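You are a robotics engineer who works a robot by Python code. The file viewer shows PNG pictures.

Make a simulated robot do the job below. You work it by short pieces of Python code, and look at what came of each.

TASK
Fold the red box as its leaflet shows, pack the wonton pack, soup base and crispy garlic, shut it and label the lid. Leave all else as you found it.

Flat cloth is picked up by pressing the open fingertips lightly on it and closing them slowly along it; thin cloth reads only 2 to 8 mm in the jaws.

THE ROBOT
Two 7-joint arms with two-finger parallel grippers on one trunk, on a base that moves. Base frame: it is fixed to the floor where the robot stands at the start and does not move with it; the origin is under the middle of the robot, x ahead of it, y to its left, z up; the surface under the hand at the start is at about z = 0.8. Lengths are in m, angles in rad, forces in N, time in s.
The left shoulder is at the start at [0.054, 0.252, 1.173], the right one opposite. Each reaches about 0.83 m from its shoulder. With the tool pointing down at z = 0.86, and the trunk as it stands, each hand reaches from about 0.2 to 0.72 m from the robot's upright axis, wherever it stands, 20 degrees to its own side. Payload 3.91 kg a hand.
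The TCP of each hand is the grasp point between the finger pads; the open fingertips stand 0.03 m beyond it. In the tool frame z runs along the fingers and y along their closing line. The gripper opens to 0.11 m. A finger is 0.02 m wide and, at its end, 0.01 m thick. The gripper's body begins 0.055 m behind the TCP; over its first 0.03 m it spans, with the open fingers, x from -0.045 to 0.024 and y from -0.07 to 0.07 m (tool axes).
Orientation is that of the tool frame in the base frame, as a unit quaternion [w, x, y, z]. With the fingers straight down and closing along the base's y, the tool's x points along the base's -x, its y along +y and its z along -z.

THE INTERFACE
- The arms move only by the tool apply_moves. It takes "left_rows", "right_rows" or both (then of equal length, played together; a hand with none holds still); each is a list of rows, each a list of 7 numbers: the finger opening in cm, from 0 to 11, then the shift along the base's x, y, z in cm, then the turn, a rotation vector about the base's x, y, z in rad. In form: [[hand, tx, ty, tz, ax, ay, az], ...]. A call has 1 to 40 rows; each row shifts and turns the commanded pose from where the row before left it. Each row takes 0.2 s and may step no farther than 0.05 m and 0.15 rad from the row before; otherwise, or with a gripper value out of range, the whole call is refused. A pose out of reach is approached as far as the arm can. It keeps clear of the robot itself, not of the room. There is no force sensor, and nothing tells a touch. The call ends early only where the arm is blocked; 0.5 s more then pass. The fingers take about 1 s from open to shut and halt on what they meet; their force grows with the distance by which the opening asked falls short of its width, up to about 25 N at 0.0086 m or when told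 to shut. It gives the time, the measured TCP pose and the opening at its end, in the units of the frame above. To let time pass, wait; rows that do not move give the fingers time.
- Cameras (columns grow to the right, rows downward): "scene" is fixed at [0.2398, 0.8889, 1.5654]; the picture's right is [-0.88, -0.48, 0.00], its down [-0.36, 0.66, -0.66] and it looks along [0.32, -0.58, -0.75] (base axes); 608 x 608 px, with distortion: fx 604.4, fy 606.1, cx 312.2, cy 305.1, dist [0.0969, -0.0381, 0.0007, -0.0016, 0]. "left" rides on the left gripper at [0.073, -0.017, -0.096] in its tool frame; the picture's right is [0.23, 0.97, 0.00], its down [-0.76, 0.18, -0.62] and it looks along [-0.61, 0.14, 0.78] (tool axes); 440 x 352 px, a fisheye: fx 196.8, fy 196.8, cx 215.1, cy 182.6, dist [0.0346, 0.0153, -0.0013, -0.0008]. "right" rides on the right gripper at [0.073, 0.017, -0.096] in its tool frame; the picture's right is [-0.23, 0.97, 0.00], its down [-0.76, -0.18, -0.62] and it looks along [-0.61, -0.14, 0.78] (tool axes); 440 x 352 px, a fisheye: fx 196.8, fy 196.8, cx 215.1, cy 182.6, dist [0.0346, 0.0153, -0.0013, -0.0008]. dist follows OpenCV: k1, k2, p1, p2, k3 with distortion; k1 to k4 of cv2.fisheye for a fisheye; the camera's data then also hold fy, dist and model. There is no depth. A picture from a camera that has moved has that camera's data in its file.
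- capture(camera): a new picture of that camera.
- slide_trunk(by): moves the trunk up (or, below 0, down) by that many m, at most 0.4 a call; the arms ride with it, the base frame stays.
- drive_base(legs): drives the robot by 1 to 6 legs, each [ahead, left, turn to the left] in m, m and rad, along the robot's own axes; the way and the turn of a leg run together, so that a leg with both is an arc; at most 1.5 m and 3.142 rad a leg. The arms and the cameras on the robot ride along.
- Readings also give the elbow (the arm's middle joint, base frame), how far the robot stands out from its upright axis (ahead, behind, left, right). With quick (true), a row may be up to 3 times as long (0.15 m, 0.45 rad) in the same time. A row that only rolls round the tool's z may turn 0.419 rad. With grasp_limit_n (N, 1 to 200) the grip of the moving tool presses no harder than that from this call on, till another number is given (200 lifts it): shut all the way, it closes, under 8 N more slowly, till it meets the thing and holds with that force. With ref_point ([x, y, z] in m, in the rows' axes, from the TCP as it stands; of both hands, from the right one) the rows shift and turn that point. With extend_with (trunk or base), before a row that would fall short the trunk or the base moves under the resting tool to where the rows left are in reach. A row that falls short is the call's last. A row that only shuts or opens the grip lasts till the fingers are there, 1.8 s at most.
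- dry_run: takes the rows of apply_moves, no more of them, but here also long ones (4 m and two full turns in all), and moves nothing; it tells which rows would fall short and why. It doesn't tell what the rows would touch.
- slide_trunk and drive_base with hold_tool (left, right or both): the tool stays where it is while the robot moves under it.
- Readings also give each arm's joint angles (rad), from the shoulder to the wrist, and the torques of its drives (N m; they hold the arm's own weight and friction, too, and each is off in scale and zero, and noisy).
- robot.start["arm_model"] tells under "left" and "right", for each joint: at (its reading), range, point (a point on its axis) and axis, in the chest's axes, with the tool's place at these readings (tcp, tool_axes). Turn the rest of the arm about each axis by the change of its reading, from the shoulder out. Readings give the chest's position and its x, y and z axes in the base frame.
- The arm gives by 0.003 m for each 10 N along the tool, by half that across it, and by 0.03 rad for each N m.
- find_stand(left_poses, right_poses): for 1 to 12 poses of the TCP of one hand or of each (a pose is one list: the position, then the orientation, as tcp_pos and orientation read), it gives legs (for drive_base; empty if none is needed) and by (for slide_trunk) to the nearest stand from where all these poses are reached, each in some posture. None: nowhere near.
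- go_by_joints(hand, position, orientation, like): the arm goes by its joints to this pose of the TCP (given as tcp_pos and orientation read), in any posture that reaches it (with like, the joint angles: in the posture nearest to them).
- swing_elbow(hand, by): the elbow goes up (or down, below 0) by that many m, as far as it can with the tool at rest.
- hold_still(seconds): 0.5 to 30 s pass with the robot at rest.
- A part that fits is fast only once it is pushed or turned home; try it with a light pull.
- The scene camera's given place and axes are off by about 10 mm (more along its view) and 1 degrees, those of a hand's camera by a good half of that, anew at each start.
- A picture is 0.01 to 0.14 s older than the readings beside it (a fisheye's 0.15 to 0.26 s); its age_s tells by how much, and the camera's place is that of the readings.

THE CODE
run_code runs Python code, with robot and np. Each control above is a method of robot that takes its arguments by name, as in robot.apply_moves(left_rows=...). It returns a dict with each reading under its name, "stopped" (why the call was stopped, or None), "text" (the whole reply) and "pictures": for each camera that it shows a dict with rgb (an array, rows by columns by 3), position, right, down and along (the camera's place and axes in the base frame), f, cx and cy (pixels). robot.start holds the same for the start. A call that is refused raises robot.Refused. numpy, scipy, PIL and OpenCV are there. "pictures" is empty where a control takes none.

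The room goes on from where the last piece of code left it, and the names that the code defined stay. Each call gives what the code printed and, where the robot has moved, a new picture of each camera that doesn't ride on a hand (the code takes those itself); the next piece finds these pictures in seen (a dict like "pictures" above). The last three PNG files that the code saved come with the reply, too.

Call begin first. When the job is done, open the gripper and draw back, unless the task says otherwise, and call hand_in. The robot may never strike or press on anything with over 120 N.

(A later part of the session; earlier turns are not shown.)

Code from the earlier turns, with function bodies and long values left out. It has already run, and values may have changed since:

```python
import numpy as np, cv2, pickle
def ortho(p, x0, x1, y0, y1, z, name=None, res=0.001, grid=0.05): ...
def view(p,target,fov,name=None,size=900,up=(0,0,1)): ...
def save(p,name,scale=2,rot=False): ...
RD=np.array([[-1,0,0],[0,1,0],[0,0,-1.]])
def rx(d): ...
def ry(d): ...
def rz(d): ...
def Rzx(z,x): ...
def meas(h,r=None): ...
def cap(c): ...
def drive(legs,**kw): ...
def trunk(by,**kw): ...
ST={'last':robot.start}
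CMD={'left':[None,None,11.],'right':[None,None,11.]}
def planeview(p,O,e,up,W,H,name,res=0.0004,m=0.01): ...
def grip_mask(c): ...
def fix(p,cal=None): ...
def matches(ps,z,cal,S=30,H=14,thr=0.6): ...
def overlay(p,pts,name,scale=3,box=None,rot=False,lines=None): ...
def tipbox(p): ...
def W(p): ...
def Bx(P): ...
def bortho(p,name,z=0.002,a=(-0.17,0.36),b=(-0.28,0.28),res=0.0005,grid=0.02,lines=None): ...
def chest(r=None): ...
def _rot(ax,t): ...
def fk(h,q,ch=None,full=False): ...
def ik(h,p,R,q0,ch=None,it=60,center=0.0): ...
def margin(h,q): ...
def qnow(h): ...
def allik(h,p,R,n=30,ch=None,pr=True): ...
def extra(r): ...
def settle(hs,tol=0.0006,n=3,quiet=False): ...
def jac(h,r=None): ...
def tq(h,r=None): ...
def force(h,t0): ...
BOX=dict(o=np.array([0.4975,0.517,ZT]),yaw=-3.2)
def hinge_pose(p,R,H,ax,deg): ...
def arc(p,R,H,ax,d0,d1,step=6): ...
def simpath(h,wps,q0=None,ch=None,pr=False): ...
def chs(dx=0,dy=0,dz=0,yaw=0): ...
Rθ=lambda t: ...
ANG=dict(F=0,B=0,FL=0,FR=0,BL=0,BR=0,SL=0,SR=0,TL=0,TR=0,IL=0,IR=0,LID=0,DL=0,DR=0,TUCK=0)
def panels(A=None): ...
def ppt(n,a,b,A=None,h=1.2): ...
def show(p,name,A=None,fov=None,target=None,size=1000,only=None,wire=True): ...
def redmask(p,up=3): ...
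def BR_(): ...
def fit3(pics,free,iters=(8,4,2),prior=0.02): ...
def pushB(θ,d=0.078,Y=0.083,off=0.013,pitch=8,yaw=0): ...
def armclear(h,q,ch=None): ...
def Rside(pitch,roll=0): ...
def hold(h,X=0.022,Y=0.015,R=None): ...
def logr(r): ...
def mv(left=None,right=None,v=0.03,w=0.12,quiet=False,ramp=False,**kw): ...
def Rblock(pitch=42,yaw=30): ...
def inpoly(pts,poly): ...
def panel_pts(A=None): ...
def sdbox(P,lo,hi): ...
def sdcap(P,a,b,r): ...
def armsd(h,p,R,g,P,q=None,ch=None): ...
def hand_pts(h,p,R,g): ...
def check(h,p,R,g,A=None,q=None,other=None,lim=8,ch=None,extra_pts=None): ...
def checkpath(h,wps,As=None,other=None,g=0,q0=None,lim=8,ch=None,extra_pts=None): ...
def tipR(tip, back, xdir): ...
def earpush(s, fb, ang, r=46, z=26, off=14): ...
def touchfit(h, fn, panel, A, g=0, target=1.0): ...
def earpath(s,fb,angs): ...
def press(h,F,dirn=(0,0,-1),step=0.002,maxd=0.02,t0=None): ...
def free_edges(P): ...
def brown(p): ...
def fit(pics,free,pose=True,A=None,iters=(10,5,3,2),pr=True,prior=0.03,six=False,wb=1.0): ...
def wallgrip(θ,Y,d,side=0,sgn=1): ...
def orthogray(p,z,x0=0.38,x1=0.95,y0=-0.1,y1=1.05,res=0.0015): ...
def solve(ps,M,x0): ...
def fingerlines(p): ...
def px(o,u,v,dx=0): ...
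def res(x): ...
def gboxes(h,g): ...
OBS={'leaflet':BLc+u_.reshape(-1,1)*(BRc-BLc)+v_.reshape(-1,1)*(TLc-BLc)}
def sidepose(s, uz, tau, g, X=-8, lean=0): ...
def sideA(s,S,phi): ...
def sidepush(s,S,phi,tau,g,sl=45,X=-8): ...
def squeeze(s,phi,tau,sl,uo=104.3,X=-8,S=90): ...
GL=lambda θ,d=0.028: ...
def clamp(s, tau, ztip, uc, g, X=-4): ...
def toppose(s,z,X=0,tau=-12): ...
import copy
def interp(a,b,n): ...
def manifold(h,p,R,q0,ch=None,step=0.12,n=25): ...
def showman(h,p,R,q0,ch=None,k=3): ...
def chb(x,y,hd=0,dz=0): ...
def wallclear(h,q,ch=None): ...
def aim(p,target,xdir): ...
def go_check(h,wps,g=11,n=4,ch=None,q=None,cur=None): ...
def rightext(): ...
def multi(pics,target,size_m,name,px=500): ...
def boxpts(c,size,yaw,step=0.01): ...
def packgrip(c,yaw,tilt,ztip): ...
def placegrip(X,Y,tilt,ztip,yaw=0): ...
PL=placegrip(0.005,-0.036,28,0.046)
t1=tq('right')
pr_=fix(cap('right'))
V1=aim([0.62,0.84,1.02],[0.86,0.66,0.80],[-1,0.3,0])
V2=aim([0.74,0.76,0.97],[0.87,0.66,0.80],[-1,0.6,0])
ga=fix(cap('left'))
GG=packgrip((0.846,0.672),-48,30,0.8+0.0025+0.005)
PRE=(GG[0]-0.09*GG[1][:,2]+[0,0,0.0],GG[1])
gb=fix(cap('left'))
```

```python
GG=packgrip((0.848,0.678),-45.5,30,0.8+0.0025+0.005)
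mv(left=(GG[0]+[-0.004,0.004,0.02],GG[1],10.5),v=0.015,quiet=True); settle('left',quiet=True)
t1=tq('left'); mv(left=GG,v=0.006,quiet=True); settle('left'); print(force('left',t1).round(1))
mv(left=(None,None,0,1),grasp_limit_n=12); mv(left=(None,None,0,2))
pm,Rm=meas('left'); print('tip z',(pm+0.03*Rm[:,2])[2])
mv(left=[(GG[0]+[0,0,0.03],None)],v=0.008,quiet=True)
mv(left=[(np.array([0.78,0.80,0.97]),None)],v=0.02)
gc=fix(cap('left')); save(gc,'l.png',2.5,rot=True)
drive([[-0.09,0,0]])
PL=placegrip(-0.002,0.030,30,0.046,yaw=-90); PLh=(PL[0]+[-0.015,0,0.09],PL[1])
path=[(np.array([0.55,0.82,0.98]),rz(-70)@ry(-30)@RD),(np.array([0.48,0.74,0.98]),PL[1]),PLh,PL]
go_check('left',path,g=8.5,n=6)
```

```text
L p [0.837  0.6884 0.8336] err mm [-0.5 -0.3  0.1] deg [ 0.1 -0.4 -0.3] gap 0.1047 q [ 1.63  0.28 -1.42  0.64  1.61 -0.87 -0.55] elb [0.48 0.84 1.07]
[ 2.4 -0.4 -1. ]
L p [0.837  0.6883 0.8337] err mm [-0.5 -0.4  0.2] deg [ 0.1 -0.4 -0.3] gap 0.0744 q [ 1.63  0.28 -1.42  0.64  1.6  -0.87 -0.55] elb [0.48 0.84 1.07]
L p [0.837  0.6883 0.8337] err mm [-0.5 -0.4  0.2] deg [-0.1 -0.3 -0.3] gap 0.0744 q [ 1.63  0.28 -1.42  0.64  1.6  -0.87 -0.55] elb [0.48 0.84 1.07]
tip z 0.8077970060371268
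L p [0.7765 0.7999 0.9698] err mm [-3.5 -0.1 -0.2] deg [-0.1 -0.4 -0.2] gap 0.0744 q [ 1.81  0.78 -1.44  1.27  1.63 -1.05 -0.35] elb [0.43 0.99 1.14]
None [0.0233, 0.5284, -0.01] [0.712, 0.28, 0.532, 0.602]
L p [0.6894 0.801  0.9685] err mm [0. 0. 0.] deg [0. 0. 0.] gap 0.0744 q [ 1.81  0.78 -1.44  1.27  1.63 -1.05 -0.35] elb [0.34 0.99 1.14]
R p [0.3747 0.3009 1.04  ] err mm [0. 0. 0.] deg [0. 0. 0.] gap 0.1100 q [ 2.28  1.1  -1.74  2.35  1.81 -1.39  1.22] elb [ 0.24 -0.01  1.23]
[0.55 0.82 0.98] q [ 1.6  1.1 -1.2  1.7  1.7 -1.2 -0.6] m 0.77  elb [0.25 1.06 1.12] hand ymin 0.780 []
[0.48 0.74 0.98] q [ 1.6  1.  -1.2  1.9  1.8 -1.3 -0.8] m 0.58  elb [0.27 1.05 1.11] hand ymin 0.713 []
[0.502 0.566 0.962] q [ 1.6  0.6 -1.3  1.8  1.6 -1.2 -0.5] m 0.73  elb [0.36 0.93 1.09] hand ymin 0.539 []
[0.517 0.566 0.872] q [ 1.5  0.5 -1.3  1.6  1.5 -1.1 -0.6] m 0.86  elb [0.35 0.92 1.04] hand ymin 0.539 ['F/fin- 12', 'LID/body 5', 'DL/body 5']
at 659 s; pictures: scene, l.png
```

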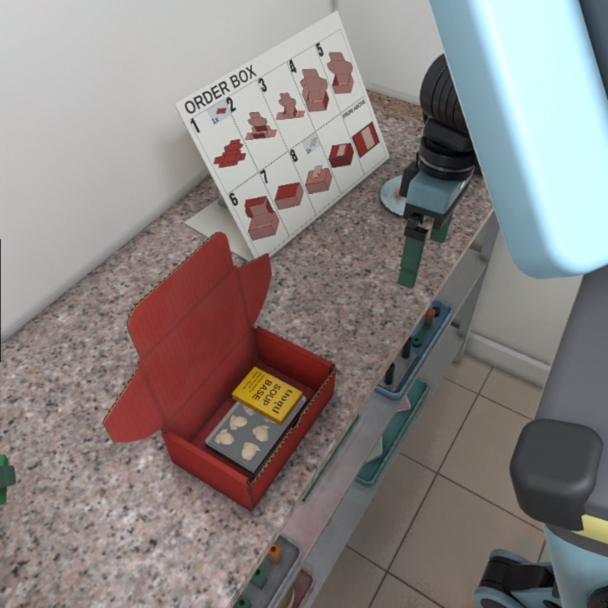

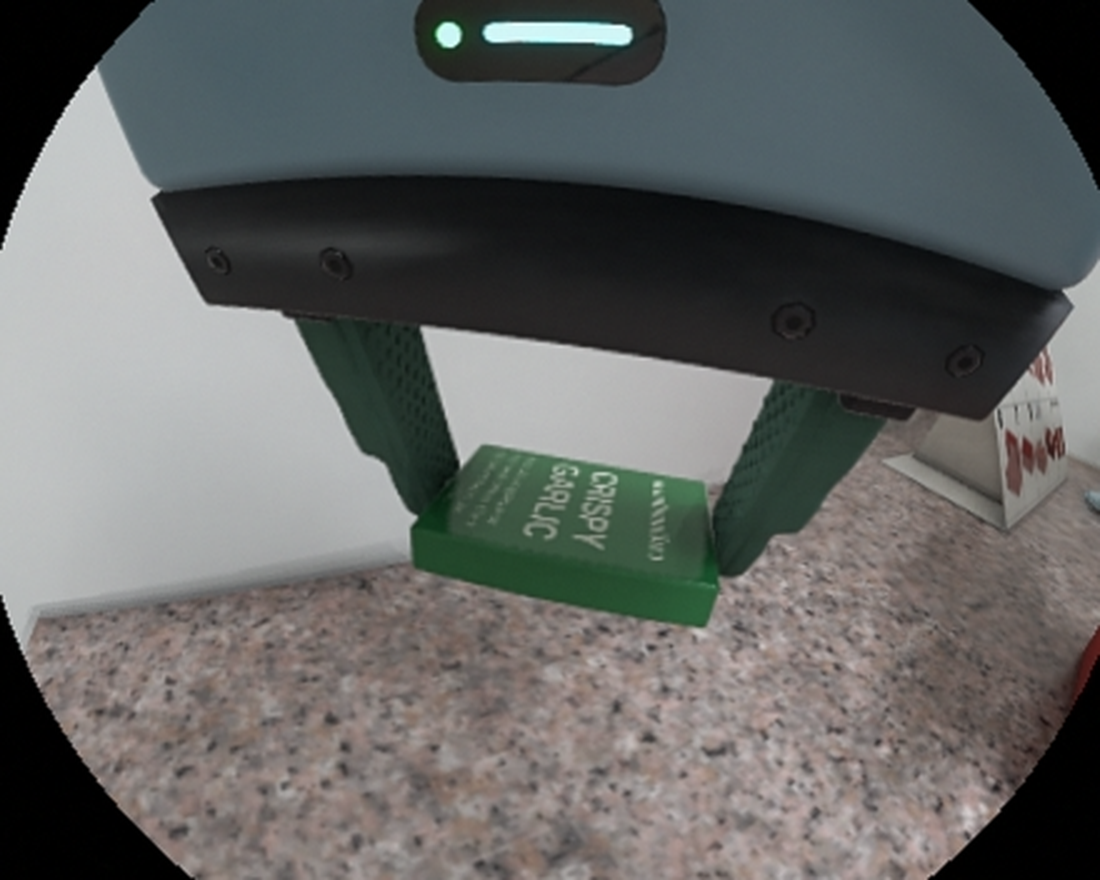

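```python
PL=placegrip(-0.001,0.030,30,0.044,yaw=-90); PLh=(PL[0]+[-0.012,0,0.08],PL[1])
mv(left=[path[0],path[1],(PLh[0]+[-0.01,0.02,0.02],PL[1]),PLh],v=0.025,quiet=True); settle('left')
pl=fix(cap('left')); show(pl,'l0.png',wire=True)
mv(left=(PL[0]+[-0.002,0,0.03],PL[1]),v=0.012,quiet=True); settle('left',quiet=True)
mv(left=PL,v=0.008); t1=tq('left')
for k in range(1,11):
    mv(left=[(PL[0]-[0,0,0.002*k],None)],quiet=True); f=force('left',t1); pm,Rm=meas('left'); print(k,'tip z %.1f'%((pm+0.03*Rm[:,2])[2]*1000-800),f.round(1))
    if f[2]>3: break
mv(left=(CMD['left'][0]+[0,0,0.002],None),quiet=True)
mv(left=(None,None,8.6,4))
mv(left=[(CMD['left'][0]+[-0.002,0.003,0.03],None),(CMD['left'][0]+[-0.02,0.03,0.11],None)],v=0.012)
ps=fix(cap('scene')); pl=fix(cap('left')); show(pl,'l.png',wire=False); show(ps,'s.png',wire=True)
```

```text
L p [0.5053 0.5658 0.9503] err mm [-0.4  0.   0.3] deg [-0.1 -0.  -0.1] gap 0.0744 q [ 1.74  0.58 -1.48  1.76  1.64 -1.11 -0.52] elb [0.37 0.94 1.12]
L p [0.5163 0.5656 0.8727] err mm [-1.4 -0.2  2.7] deg [-0.  -0.1 -0.1] gap 0.0744 q [ 1.63  0.54 -1.54  1.63  1.58 -1.01 -0.63] elb [0.36 0.92 1.08]
1 tip z 44.0 [-0.8  2.1  1.6]
2 tip z 41.7 [-0.7  1.7  1.3]
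3 tip z 39.5 [-0.3  1.4  1.1]
4 tip z 36.6 [-1.4  2.4  2.4]
5 tip z 35.7 [-0.5  1.9  1.6]
6 tip z 33.4 [-0.1  1.3  2.3]
7 tip z 33.1 [-0.3  3.8  7.5]
L p [0.5178 0.5641 0.86  ] err mm [ 0.1 -1.7  2. ] deg [ 0.4  0.3 -0.3] gap 0.0859 q [ 1.61  0.52 -1.54  1.61  1.56 -1.   -0.64] elb [0.36 0.92 1.08]
L p [0.4955 0.5959 0.9698] err mm [-2.2  0.1  1.8] deg [ 0.4  0.3 -0.3] gap 0.0859 q [ 1.77  0.67 -1.46  1.84  1.68 -1.15 -0.53] elb [0.35 0.96 1.13]
at 677 s; pictures: scene, l0.png, l.png, s.png
```

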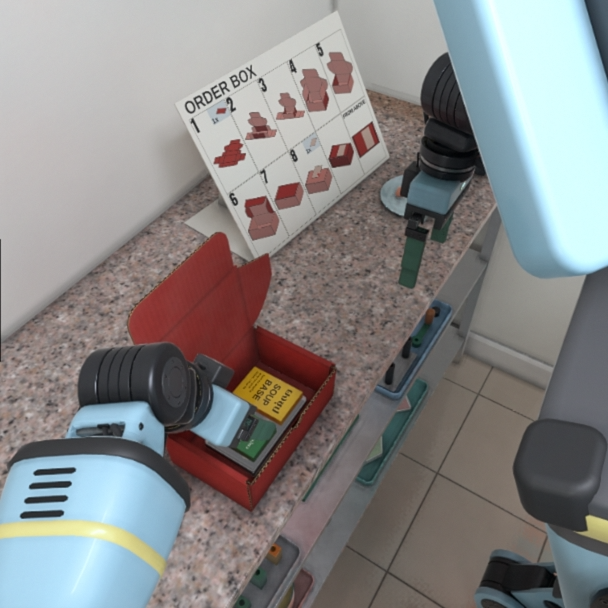

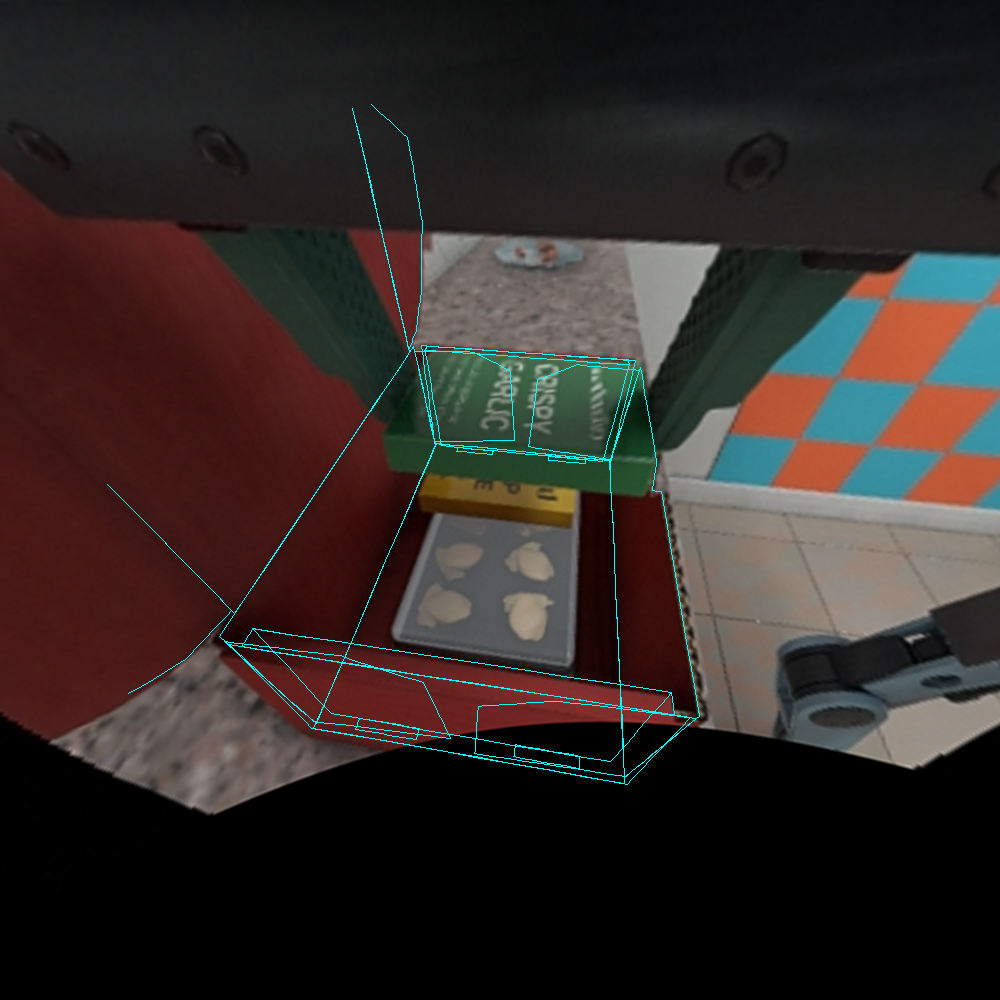

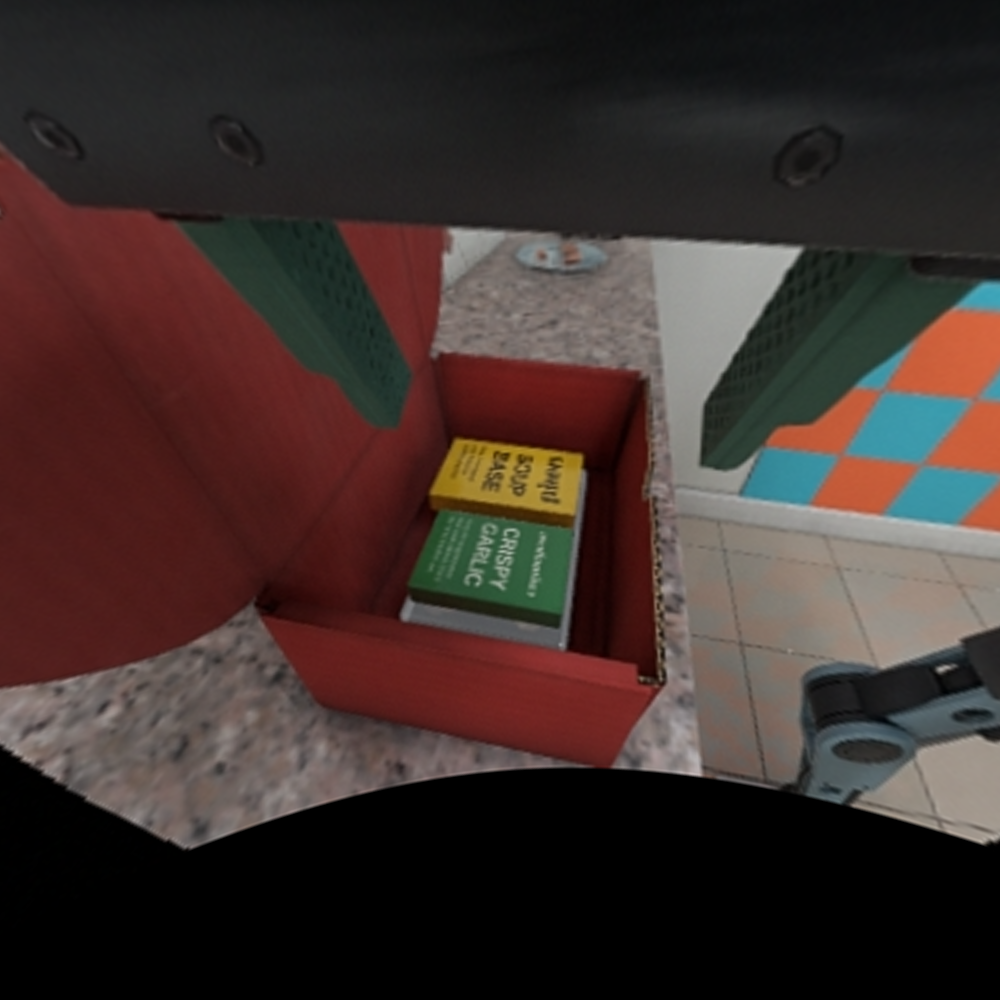

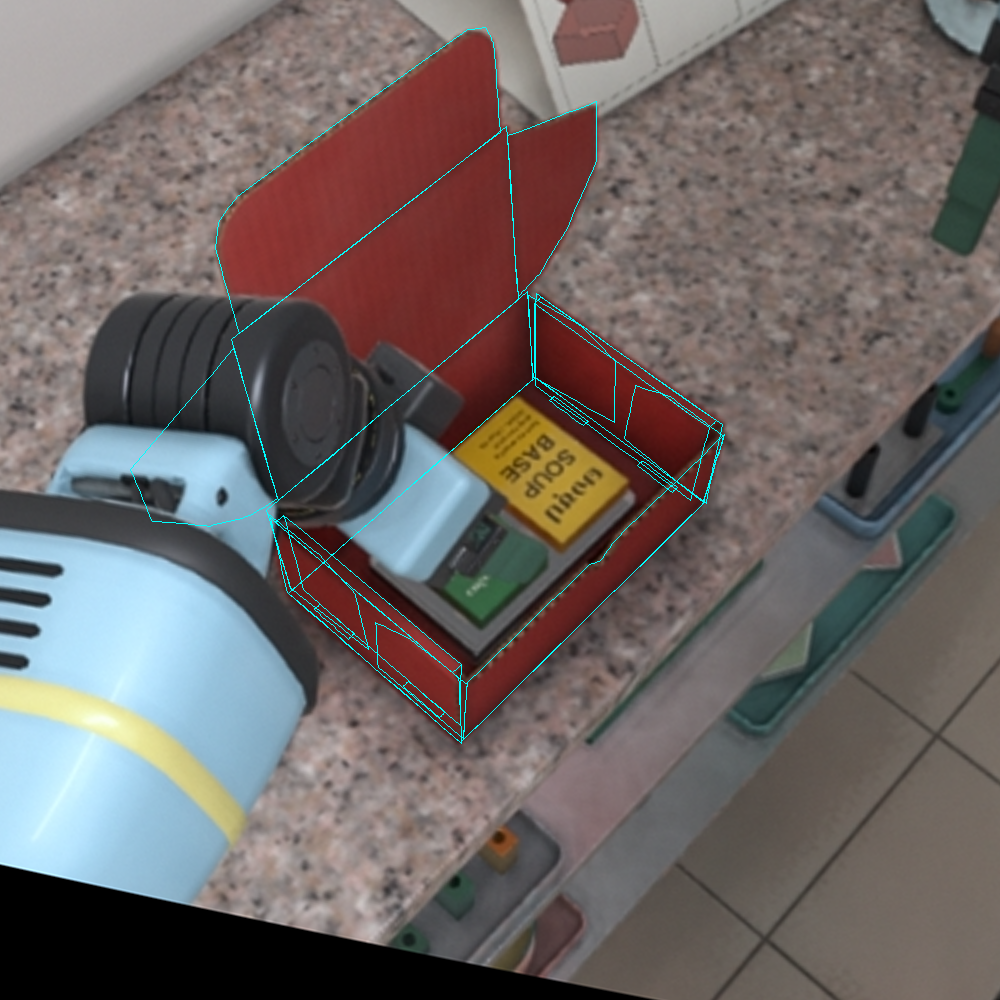

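```python
print(gboxes('left',1))
def frame(n,A=None):
    panels(A); R,t=ST['TF'][n]; return BR_()@R
def flapgrip(s,th,beta,cam,s0=85,ov=38,A=None):
    # pinch dust flap (s=+1 left); tool axis crosses the outer edge at s0 from the lid hinge; beta from the hinge direction
    n='DL' if s>0 else 'DR'; A=dict(A or {}); A[n]=th; F_=frame(n,A); b=np.radians(beta)
    zt=F_@np.array([-np.cos(b),-s*np.sin(b),0]); xt=F_@np.array([np.sin(b),-s*np.cos(b),0])*cam
    tip=ppt(n,144+s0-ov*np.cos(b),s*(160-ov*np.sin(b)),A); return tip-0.03*zt,Rzx(zt,xt)
def trypath(h,wps,ch,seeds,pr=False):
    best=None
    for q0 in seeds:
        q,e_,a_=ik(h,wps[0][0],wps[0][1],q0,ch,center=0.2)
        if e_>0.002 or a_>0.02: continue
        w,em,j,Q=simpath(h,wps,q,ch)
        sc=w-20*em-max(0,j-0.5)
        if best is None or sc>best[0]: best=(sc,w,em,j,Q)
    return best
seeds=[np.array([1.8,.7,-1.5,1.7,1.6,-1.2,q7]) for q7 in (-2.5,-1,0.5,2.3)]
ths=np.arange(0,141,14)
for s in (1,-1):
  h='left' if s>0 else 'right'
  for beta in (45,60):
    for cam in (1,-1):
        wps=[flapgrip(s,t,beta,cam) for t in ths]
        print(h,'beta',beta,'cam',cam,check(h,*wps[-1],0.3,{'DL' if s>0 else 'DR':140},lim=10))
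        for off in (0,0.12,0.24):
            by_=0.53-s*off
            if by_>0.66: continue
            b=trypath(h,wps,chb(0.02,by_),seeds)
            print('    base y %.2f'%by_, None if b is None else ('m %.2f err %.3f jump %.2f'%b[1:4],b[4][0].round(1),b[4][-1].round(1)))
```

```text
{'tip+': ((-10, 5.0, 0), (10, 15.0, 30)), 'tip-': ((-10, -15.0, 0), (10, -5.0, 30)), 'fin+': ((-10.5, 5.0, -55), (10.5, 19.0, 0)), 'fin-': ((-10.5, -19.0, -55), (10.5, -5.0, 0)), 'body': ((-24, -71, -112), (24, 71, -55)), 'motor': ((-46, -22, -100), (-24, 22, -55)), 'flange': ((-38, -38, -160), (38, 38, -112)), 'cam': ((62, -36, -126), (100, 2, -86)), 'brk': ((30, -22, -150), (80, 2, -112))}
left beta 45 cam 1 ['LID/body 5', 'TUCK/body 2', 'DL/tip+ 1', 'DL/tip- 1', 'DL/fin+ 1', 'DL/fin- 1']
    base y 0.53 ('m 0.29 err 0.000 jump 0.67', array([ 1.9,  0.6, -1.8,  1.2, -0.7,  1.1, -1.3]), array([ 2.1, -0. , -2. ,  1.5, -1.9,  1.7,  2.3]))
    base y 0.41 ('m 0.27 err 0.000 jump 0.61', array([ 1.9,  0.8, -1.8,  1.1, -0.7,  1.3, -1.5]), array([ 2.1,  0.3, -1.9,  1.8, -2.1,  1.7,  2.2]))
    base y 0.29 ('m 0.26 err 0.000 jump 0.61', array([ 1.9,  0.8, -1.8,  0.8, -0.6,  1.5, -1.7]), array([ 1.9,  0.7, -1.8,  1.9, -2.3,  1.7,  2. ]))
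left beta 45 cam -1 ['LID/body 5', 'TUCK/body 2', 'DL/tip+ 1', 'DL/tip- 1', 'DL/fin+ 1', 'DL/fin- 1']
    base y 0.53 ('m 0.14 err 0.000 jump 0.49', array([ 1.6,  0.6, -1.2,  1.2,  1.9, -1.3, -1.1]), array([ 1.9,  0. , -1.8,  1.5,  1. , -1.9,  2.2]))
    base y 0.41 ('m 0.12 err 0.000 jump 0.50', array([ 1.6,  0.7, -1.1,  1.1,  2. , -1.5, -1.3]), array([ 1.9,  0.4, -1.7,  1.8,  0.9, -1.9,  2.1]))
    base y 0.29 ('m 0.10 err 0.000 jump 0.53', array([ 1.6,  0.8, -1.1,  0.8,  2. , -1.7, -1.6]), array([ 1.7,  0.7, -1.4,  1.9,  0.6, -1.9,  1.8]))
left beta 60 cam 1 ['LID/body 8', 'TUCK/body 8', 'DL/tip+ 1', 'DL/tip- 1', 'DL/fin+ 1', 'DL/fin- 1']
    base y 0.53 ('m 0.11 err 0.000 jump 0.76', array([ 1.9,  0.6, -1.8,  1.2, -0.4,  1.1, -1.6]), array([ 2. , -0.1, -2. ,  1.5,  1. , -1.9, -0.8]))
    base y 0.41 ('m 0.05 err 0.003 jump 1.15', array([ 1.8,  0.8, -1.8,  1. , -0.4,  1.3, -1.7]), array([ 2.1,  0.2, -2.1,  1.8, -2.2,  1.8,  2.4]))
    base y 0.29 ('m 0.05 err 0.113 jump 1.04', array([ 1.6,  0.7, -1. ,  0.5,  2.1, -1.8,  1.4]), array([ 0.8, -0.4,  0.2,  2.2, -0.7, -1.5,  3. ]))
left beta 60 cam -1 ['LID/body 8', 'TUCK/body 8', 'DL/tip+ 1', 'DL/tip- 1', 'DL/fin+ 1', 'DL/fin- 1']
    base y 0.53 ('m 0.05 err 0.000 jump 0.56', array([ 1.4,  0.6, -0.9,  1.2,  2. , -1.4, -1.2]), array([ 1. , -0.3, -0.7,  1.5, -0.9, -1.9,  1.1]))
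    base y 0.41 ('m 0.12 err 0.000 jump 0.64', array([ 1.4,  0.7, -0.9,  1. ,  2.1, -1.5, -1.4]), array([ 0.8, -0.2, -0.5,  1.8, -0.9, -1.8,  0.9]))
    base y 0.29 ('m 0.14 err 0.000 jump 0.78', array([ 1.6,  0.7, -0.9,  0.5,  2.1, -1.8, -1.7]), array([ 0.8,  0.2, -0.5,  2. , -0.6, -1.9,  0.9]))
right beta 45 cam 1 ['LID/body 5', 'TUCK/body 2', 'DR/tip+ 1', 'DR/tip- 1', 'DR/fin+ 1', 'DR/fin- 1']
    base y 0.53 ('m 0.26 err 0.000 jump 0.64', array([ 1.9,  0.8, -1.8,  1.5, -0.8,  0.9, -1.2]), array([ 2.1,  0. , -2. ,  1.5, -1.9,  1.8,  2.4]))
    base y 0.65 ('m 0.05 err 0.190 jump 0.98', array([ 1.5,  0.9, -1.1,  1.3,  2. , -1.3,  1.9]), array([ 0.9, -0.4,  0. ,  2.2, -1. , -2. ,  3. ]))
right beta 45 cam -1 ['LID/body 5', 'TUCK/body 2', 'DR/tip+ 1', 'DR/tip- 1', 'DR/fin+ 1', 'DR/fin- 1']
    base y 0.53 ('m 0.14 err 0.000 jump 0.50', array([ 1.5,  0.8, -1.2,  1.5,  1.9, -1.2, -1. ]), array([ 2. ,  0. , -1.9,  1.5,  1.2, -1.9,  2.3]))
    base y 0.65 ('m 0.13 err 0.000 jump 0.51', array([ 1.5,  0.9, -1. ,  1.3,  2. , -1.4, -1.2]), array([ 2. ,  0.4, -1.8,  1.8,  1. , -1.9,  2.3]))
right beta 60 cam 1 ['LID/body 8', 'TUCK/body 8', 'DR/tip+ 1', 'DR/tip- 2', 'DR/fin+ 1', 'DR/fin- 1']
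    base y 0.53 ('m 0.11 err 0.000 jump 0.93', array([ 1.9,  0.8, -1.8,  1.4, -0.4,  0.9, -1.5]), array([ 2.1, -0.1, -2.1,  1.4,  1.2, -1.9, -0.7]))
    base y 0.65 ('m 0.05 err 0.009 jump 0.93', array([ 1.8,  1. , -1.8,  1.2, -0.4,  1.2, -1.6]), array([ 2.1,  0.2, -2.1,  1.8, -2.1,  1.9,  2.4]))
right beta 60 cam -1 ['LID/body 8', 'TUCK/body 8', 'DR/tip+ 2', 'DR/tip- 1', 'DR/fin+ 1', 'DR/fin- 1']
    base y 0.53 ('m 0.05 err 0.007 jump 0.61', array([ 1.3,  0.7, -0.9,  1.4,  2. , -1.2, -1.1]), array([ 0.9, -0.4, -0.6,  1.5, -1. , -2. ,  1.1]))
    base y 0.65 ('m 0.10 err 0.000 jump 0.66', array([ 1.3,  0.9, -0.8,  1.2,  2.1, -1.4, -1.3]), array([ 0.8, -0.2, -0.4,  1.8, -1.1, -1.8,  0.9]))
at 677 s; pictures: none, as the robot has not moved
```

```python
Hh=wallgrip(86.5,-0.045,0.042,40,1); Hp=wallgrip(86.5,-0.045,0.12,40,1)
ITEMS={'tray':W(boxpts([-0.002,0,0.014],[0.085,0.135,0.024],0,0.005)),'soup':W(boxpts([0.006,-0.036,0.033],[0.085,0.055,0.014],0,0.005)),'garlic':W(boxpts([-0.001,0.030,0.032],[0.075,0.055,0.013],0,0.005))}
checkpath('right',interp(CMD['right'][:2],Hp,4)+[Hh],g=2.4,extra_pts=dict(OBS,**ITEMS))
ths=np.arange(0,141,14)
wps=[flapgrip(1,t,40,-1,92,31) for t in ths]
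pre=(wps[0][0]-0.06*wps[0][1][:,2],wps[0][1])
checkpath('left',interp(CMD['left'][:2],pre,3),g=3,extra_pts=OBS)
checkpath('left',wps,As=[{'DL':t} for t in ths],other=('right',Hh[0],Hh[1],0.3),g=0.3,extra_pts=OBS,lim=15)
```

```text
0 q [ 2.1  1.  -1.6  2.4  1.6 -1.3  1. ] m 0.14  []
1 q [ 1.9  1.  -1.6  2.3  1.4 -1.1  0.6] m 0.16  []
2 q [ 1.7  0.9 -1.5  2.3  1.4 -1.   0.2] m 0.24  []
3 q [ 1.6  0.8 -1.5  2.1  1.4 -0.9 -0.3] m 0.38  []
4 q [ 1.5  0.8 -1.5  2.   1.3 -0.8 -0.4] m 0.50  ['TR/fin- 6', 'IR/fin- 6']
0 q [ 1.7  0.7 -1.4  1.7  1.8 -1.2 -0.7] m 0.79  []
1 q [ 1.7  0.7 -1.3  1.5  1.9 -1.3 -0.9] m 0.68  ['DL/tip+ 8']
2 q [ 1.7  0.7 -1.2  1.3  2.  -1.5 -1.1] m 0.55  []
0 q [ 1.7  0.6 -1.3  1.3  2.  -1.3 -1.1] m 0.69  ['DL/tip+ 1', 'DL/tip- 1', 'DL/fin+ 1', 'DL/fin- 1']
1 q [ 1.6  0.7 -1.3  1.5  1.8 -1.1 -0.7] m 0.86  ['DL/tip+ 1', 'DL/tip- 1', 'DL/fin+ 1', 'DL/fin- 1']
2 q [ 1.6  0.8 -1.3  1.7  1.6 -1.  -0.3] m 0.77  ['DL/tip+ 1', 'DL/tip- 1', 'DL/fin+ 2', 'DL/fin- 1']
3 q [ 1.6  0.8 -1.3  1.9  1.3 -1.   0.2] m 0.61  ['DL/tip+ 1', 'DL/tip- 1', 'DL/fin+ 2', 'DL/fin- 1']
4 q [ 1.6  0.8 -1.3  2.   1.1 -1.1  0.6] m 0.49  ['DL/tip+ 1', 'DL/tip- 1', 'DL/fin+ 1', 'DL/fin- 1']
5 q [ 1.6  0.7 -1.4  2.1  0.9 -1.3  1. ] m 0.43  ['DL/tip+ 1', 'DL/tip- 1', 'DL/fin+ 1', 'DL/fin- 2']
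6 q [ 1.7  0.6 -1.4  2.1  0.8 -1.5  1.3] m 0.43  ['DL/tip+ 2', 'DL/tip- 1', 'DL/fin+ 2', 'DL/fin- 1']
7 q [ 1.8  0.5 -1.5  2.   0.8 -1.6  1.6] m 0.37  ['DL/tip+ 1', 'DL/tip- 1', 'DL/fin+ 1', 'DL/fin- 1']
8 q [ 1.9  0.3 -1.6  1.9  0.9 -1.7  1.8] m 0.27  ['DL/tip+ 1', 'DL/tip- 1', 'DL/fin+ 2', 'DL/fin- 1']
9 q [ 2.   0.2 -1.7  1.7  1.  -1.8  2.1] m 0.23  ['DL/tip+ 1', 'DL/tip- 1', 'DL/fin+ 1', 'DL/fin- 1']
10 q [ 2.   0.  -1.8  1.5  1.2 -1.8  2.2] m 0.22  ['LID/body 14', 'TUCK/body 2', 'DL/tip+ 1', 'DL/tip- 1', 'DL/fin+ 1', 'DL/fin- 1', 'OTHER/cam 23']
at 677 s; pictures: none, as the robot has not moved
```

```python
Hh=wallgrip(86.5,-0.040,0.042,38,1); Hp=wallgrip(86.5,-0.040,0.11,38,1)
mv(right=[(Hp[0]+[0,-0.02,0.03],Hp[1],2.6),Hp],left=[(np.array([0.50,0.76,1.02]),None,4),pre],v=0.025,quiet=True,grasp_limit_n=200); settle(['left','right'])
ps=fix(cap('scene')); pl=fix(cap('left')); pr_=fix(cap('right'))
fit([ps,pl,pr_],['F','B','LID','DL','DR','TUCK']); show(pl,'l.png',target=ppt('DL',220,140),fov=70); show(ps,'s.png'); show(pr_,'r.png')
```

```text
L p [0.6089 0.7125 1.0163] err mm [-2.1 -0.   0.5] deg [0.4 0.1 0.1] gap 0.0397 q [ 1.8   0.7  -1.34  1.26  2.06 -1.39 -1.09] elb [0.35 0.97 1.14]
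R p [0.4379 0.4665 0.9345] err mm [ 0.4 -1.1 -0.1] deg [ 0.1  0.3 -0. ] gap 0.0260 q [ 1.88  0.77 -1.78  2.11  1.44 -0.71 -0.19] elb [0.33 0.06 1.15]
box [0.5143 0.5208 0.8   ] -4.23  {'F': 87.2, 'B': 86.9, 'LID': -1.6, 'DL': 0.9, 'DR': -2.2, 'TUCK': 0.9} n [285, 277, 227] [318, 200, 232] med px 0.84
at 684 s; pictures: scene, l.png, s.png, r.png
```

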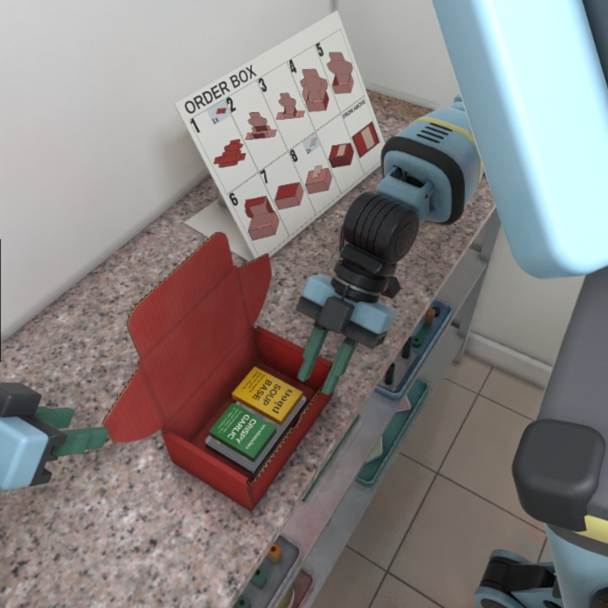

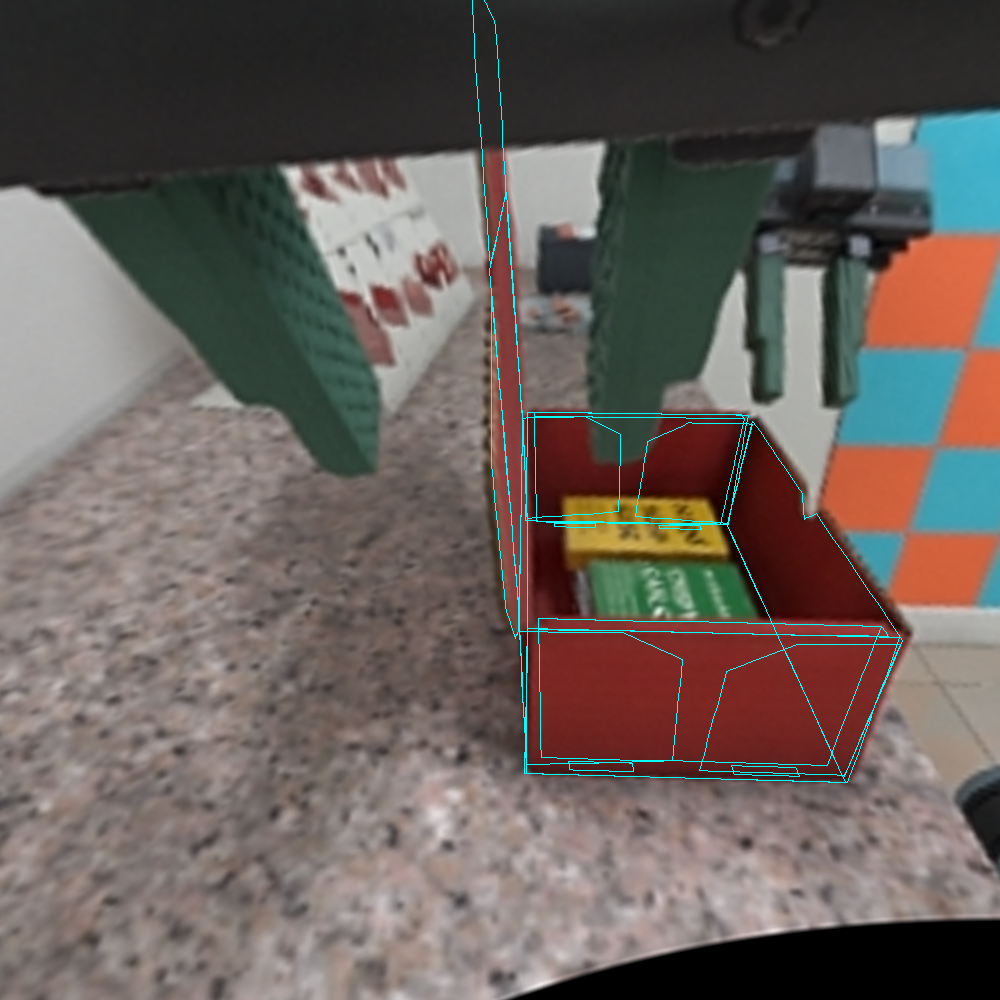

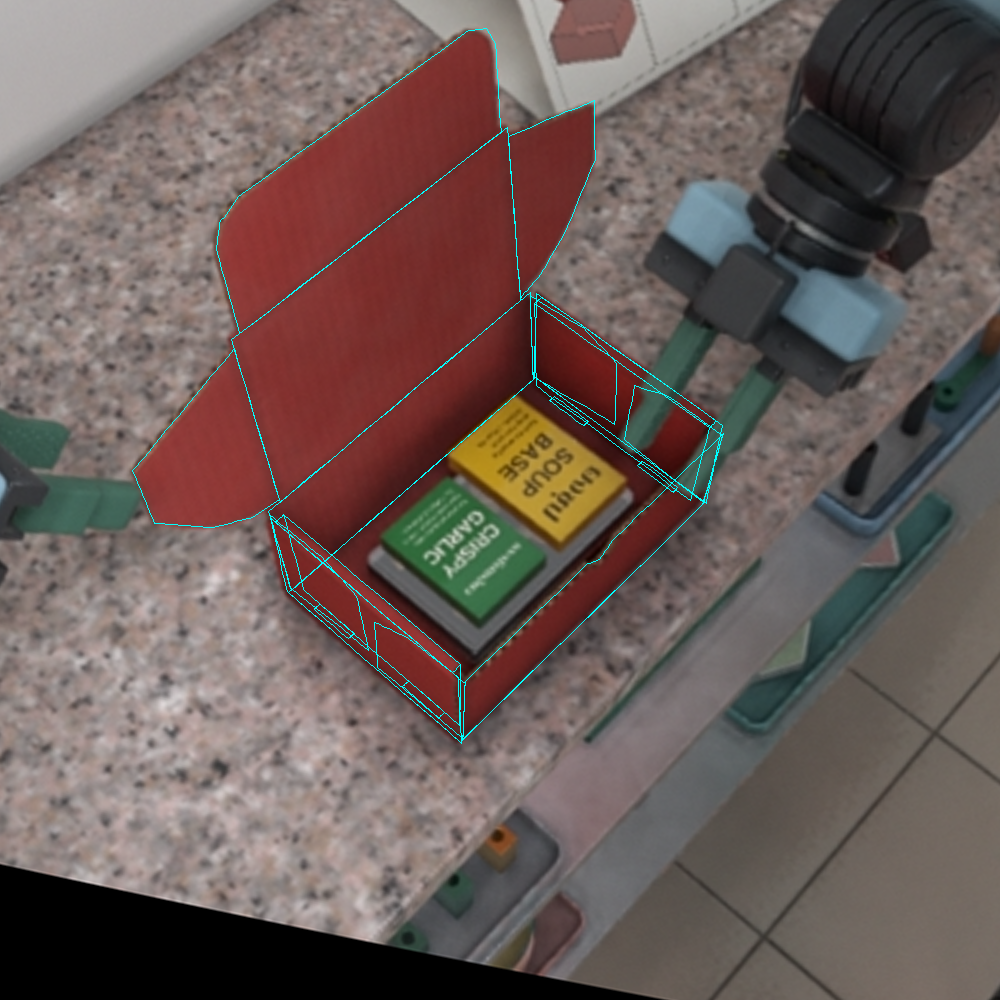

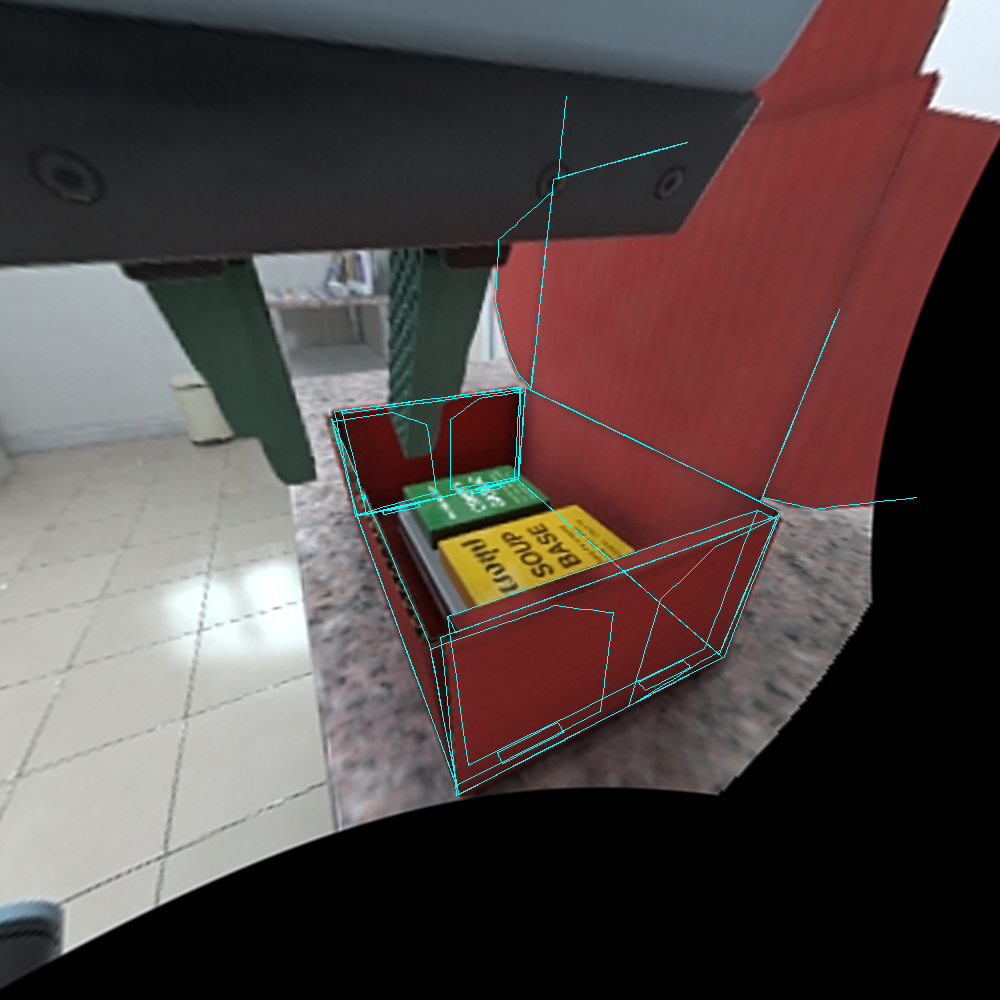

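```python
ANG.update(F=86.8,B=86.5,LID=-1.2,DL=0,DR=0,TUCK=0); BOX['o']=np.array([0.5148,0.5208,0.8]); BOX['yaw']=-4.15
Hh=wallgrip(86.5,-0.040,0.042,38,1); FG=lambda t:flapgrip(1,t,40,-1,92,32)
mv(right=Hh+(2.4,),left=FG(0)+(3,),v=0.015,quiet=True); settle(['left','right'])
mv(right=(None,None,0,1),quiet=True); mv(right=(None,None,0,2),quiet=True); t_r=tq('right')
mv(right=(Hh[0]-[0,0,0.006],None),v=0.003,quiet=True); print(force('right',t_r).round(1))
mv(left=(None,None,0,1),quiet=True); mv(left=(None,None,0,2))
mv(left=[FG(t) for t in range(6,85,6)],v=0.02,w=0.075); print(force('right',t_r).round(1))
ps=fix(cap('scene')); pl=fix(cap('left')); pr_=fix(cap('right'))
A0=dict(ANG); B0=copy.deepcopy(BOX)
fit([ps,pl,pr_],['B','LID','DL'],A={'DL':82}); show(pl,'l.png',target=ppt('DL',220,130),fov=90); show(pr_,'r.png',target=ppt('DL',200,130),fov=60)
ANG.update(A0); BOX.update(B0)
```

```text
L p [0.6036 0.6743 0.968 ] err mm [-0.7  0.9 -1.2] deg [-0.2 -0.3 -0.1] gap 0.0297 q [ 1.71  0.64 -1.34  1.28  2.   -1.29 -1.08] elb [0.36 0.95 1.11]
R p [0.4409 0.467  0.8668] err mm [ 0.2 -0.5  0.1] deg [ 0.1 -0.  -0.3] gap 0.0241 q [ 1.76  0.73 -1.85  2.02  1.3  -0.61 -0.19] elb [0.33 0.07 1.12]
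[-2.5 -3.3 15. ]
L p [0.6034 0.6733 0.9687] err mm [-0.9 -0.1 -0.5] deg [ 0.1 -0.4 -0. ] gap 0.0023 q [ 1.72  0.64 -1.34  1.28  2.   -1.29 -1.08] elb [0.36 0.95 1.11]
L p [0.5343 0.6198 0.9739] err mm [ 0.3  1.2 -0.8] deg [ 0.1 -0.3 -0.1] gap 0.0023 q [ 1.79  0.61 -1.54  2.07  0.82 -1.41  1.34] elb [0.37 0.94 1.13]
[ 1.2 -0.2 11.3]
box [0.5158 0.522  0.8   ] -4.42  {'B': 87.1, 'LID': -0.7, 'DL': 85.4} n [184, 101, 158] [157, 247, 71] med px 1.03
at 698 s; pictures: scene, l.png, r.png
```

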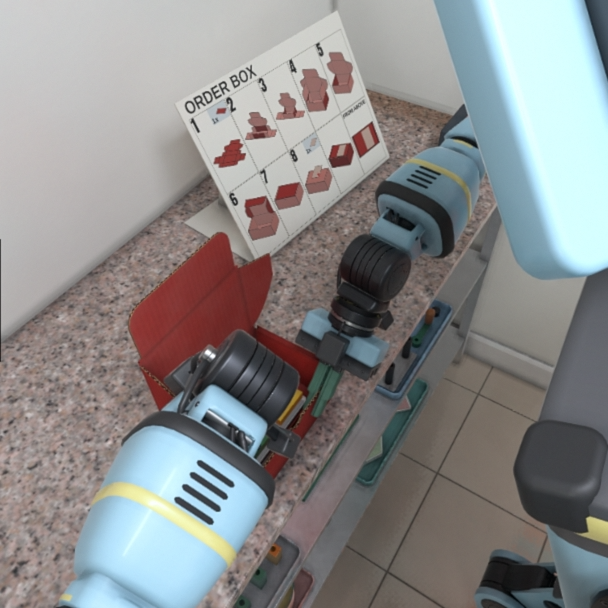

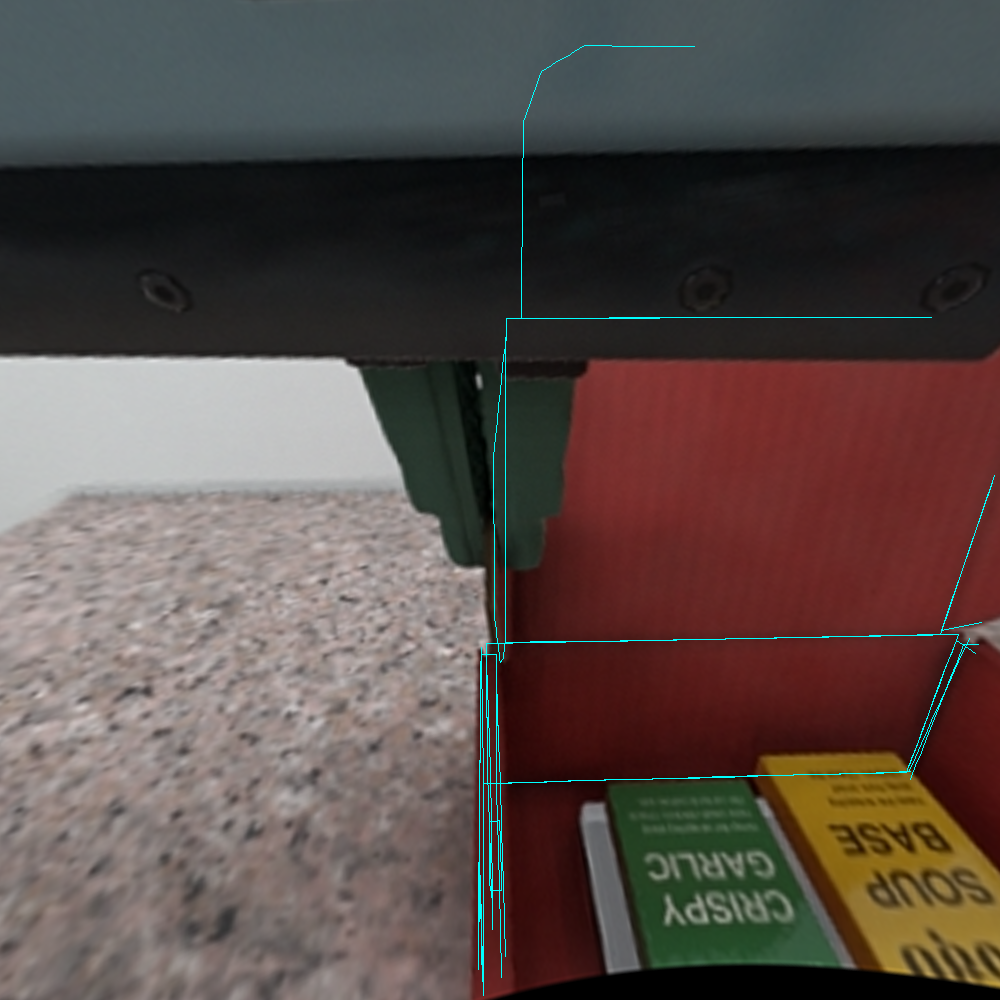

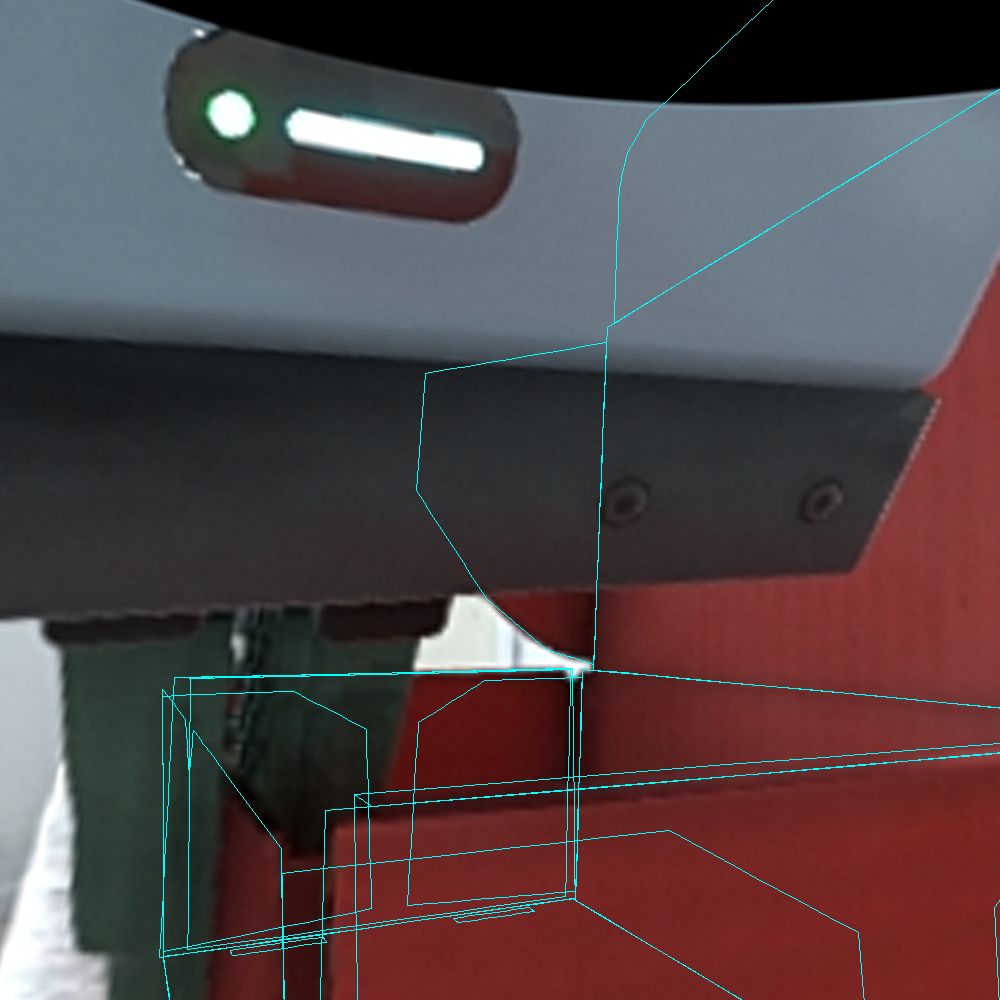

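```python
def flapangle(p,s,name):
    # ortho view in the plane through the flap's outer-edge corner, normal to the hinge
    n='DL' if s>0 else 'DR'; L=[]
    for t in (75,80,85,90,95,100,105): L.append(np.array([ppt(n,200,s*160,{n:t}),ppt(n,241,s*160,{n:t})]))
    tg=ppt(n,215,s*150,{n:90}); v=view(p,tg,55,size=900); overlay(v,None,name,1,lines=L+[panels({n:90})[n]])
mv(left=[FG(t) for t in list(range(90,127,6))+[128]],v=0.02,w=0.06); print(force('right',t_r).round(1))
pl1=fix(cap('left')); ps=fix(cap('scene')); show(ps,'s.png',A={'DL':128})
mv(left=[FG(t) for t in list(range(122,85,-6))],v=0.02,w=0.07,quiet=True)
mv(left=(None,None,3.0,5),v=0.02)
pl=fix(cap('left')); flapangle(pl,1,'l.png')
```

```text
L p [0.5454 0.5702 0.9722] err mm [ 1.2  0.5 -1.3] deg [ 0.2 -0.1  0.1] gap 0.0023 q [ 1.89  0.17 -1.64  1.68  0.95 -1.85  2.03] elb [0.41 0.8  1.15]
[ 2.7  1.5 10.1]
L p [0.5337 0.6178 0.972 ] err mm [ 0.1  1.5 -2.7] deg [ 0.2  0.  -0.1] gap 0.0302 q [ 1.93  0.59 -1.69  2.07  0.86 -1.35  1.45] elb [0.37 0.94 1.16]
at 706 s; pictures: scene, s.png, l.png
```

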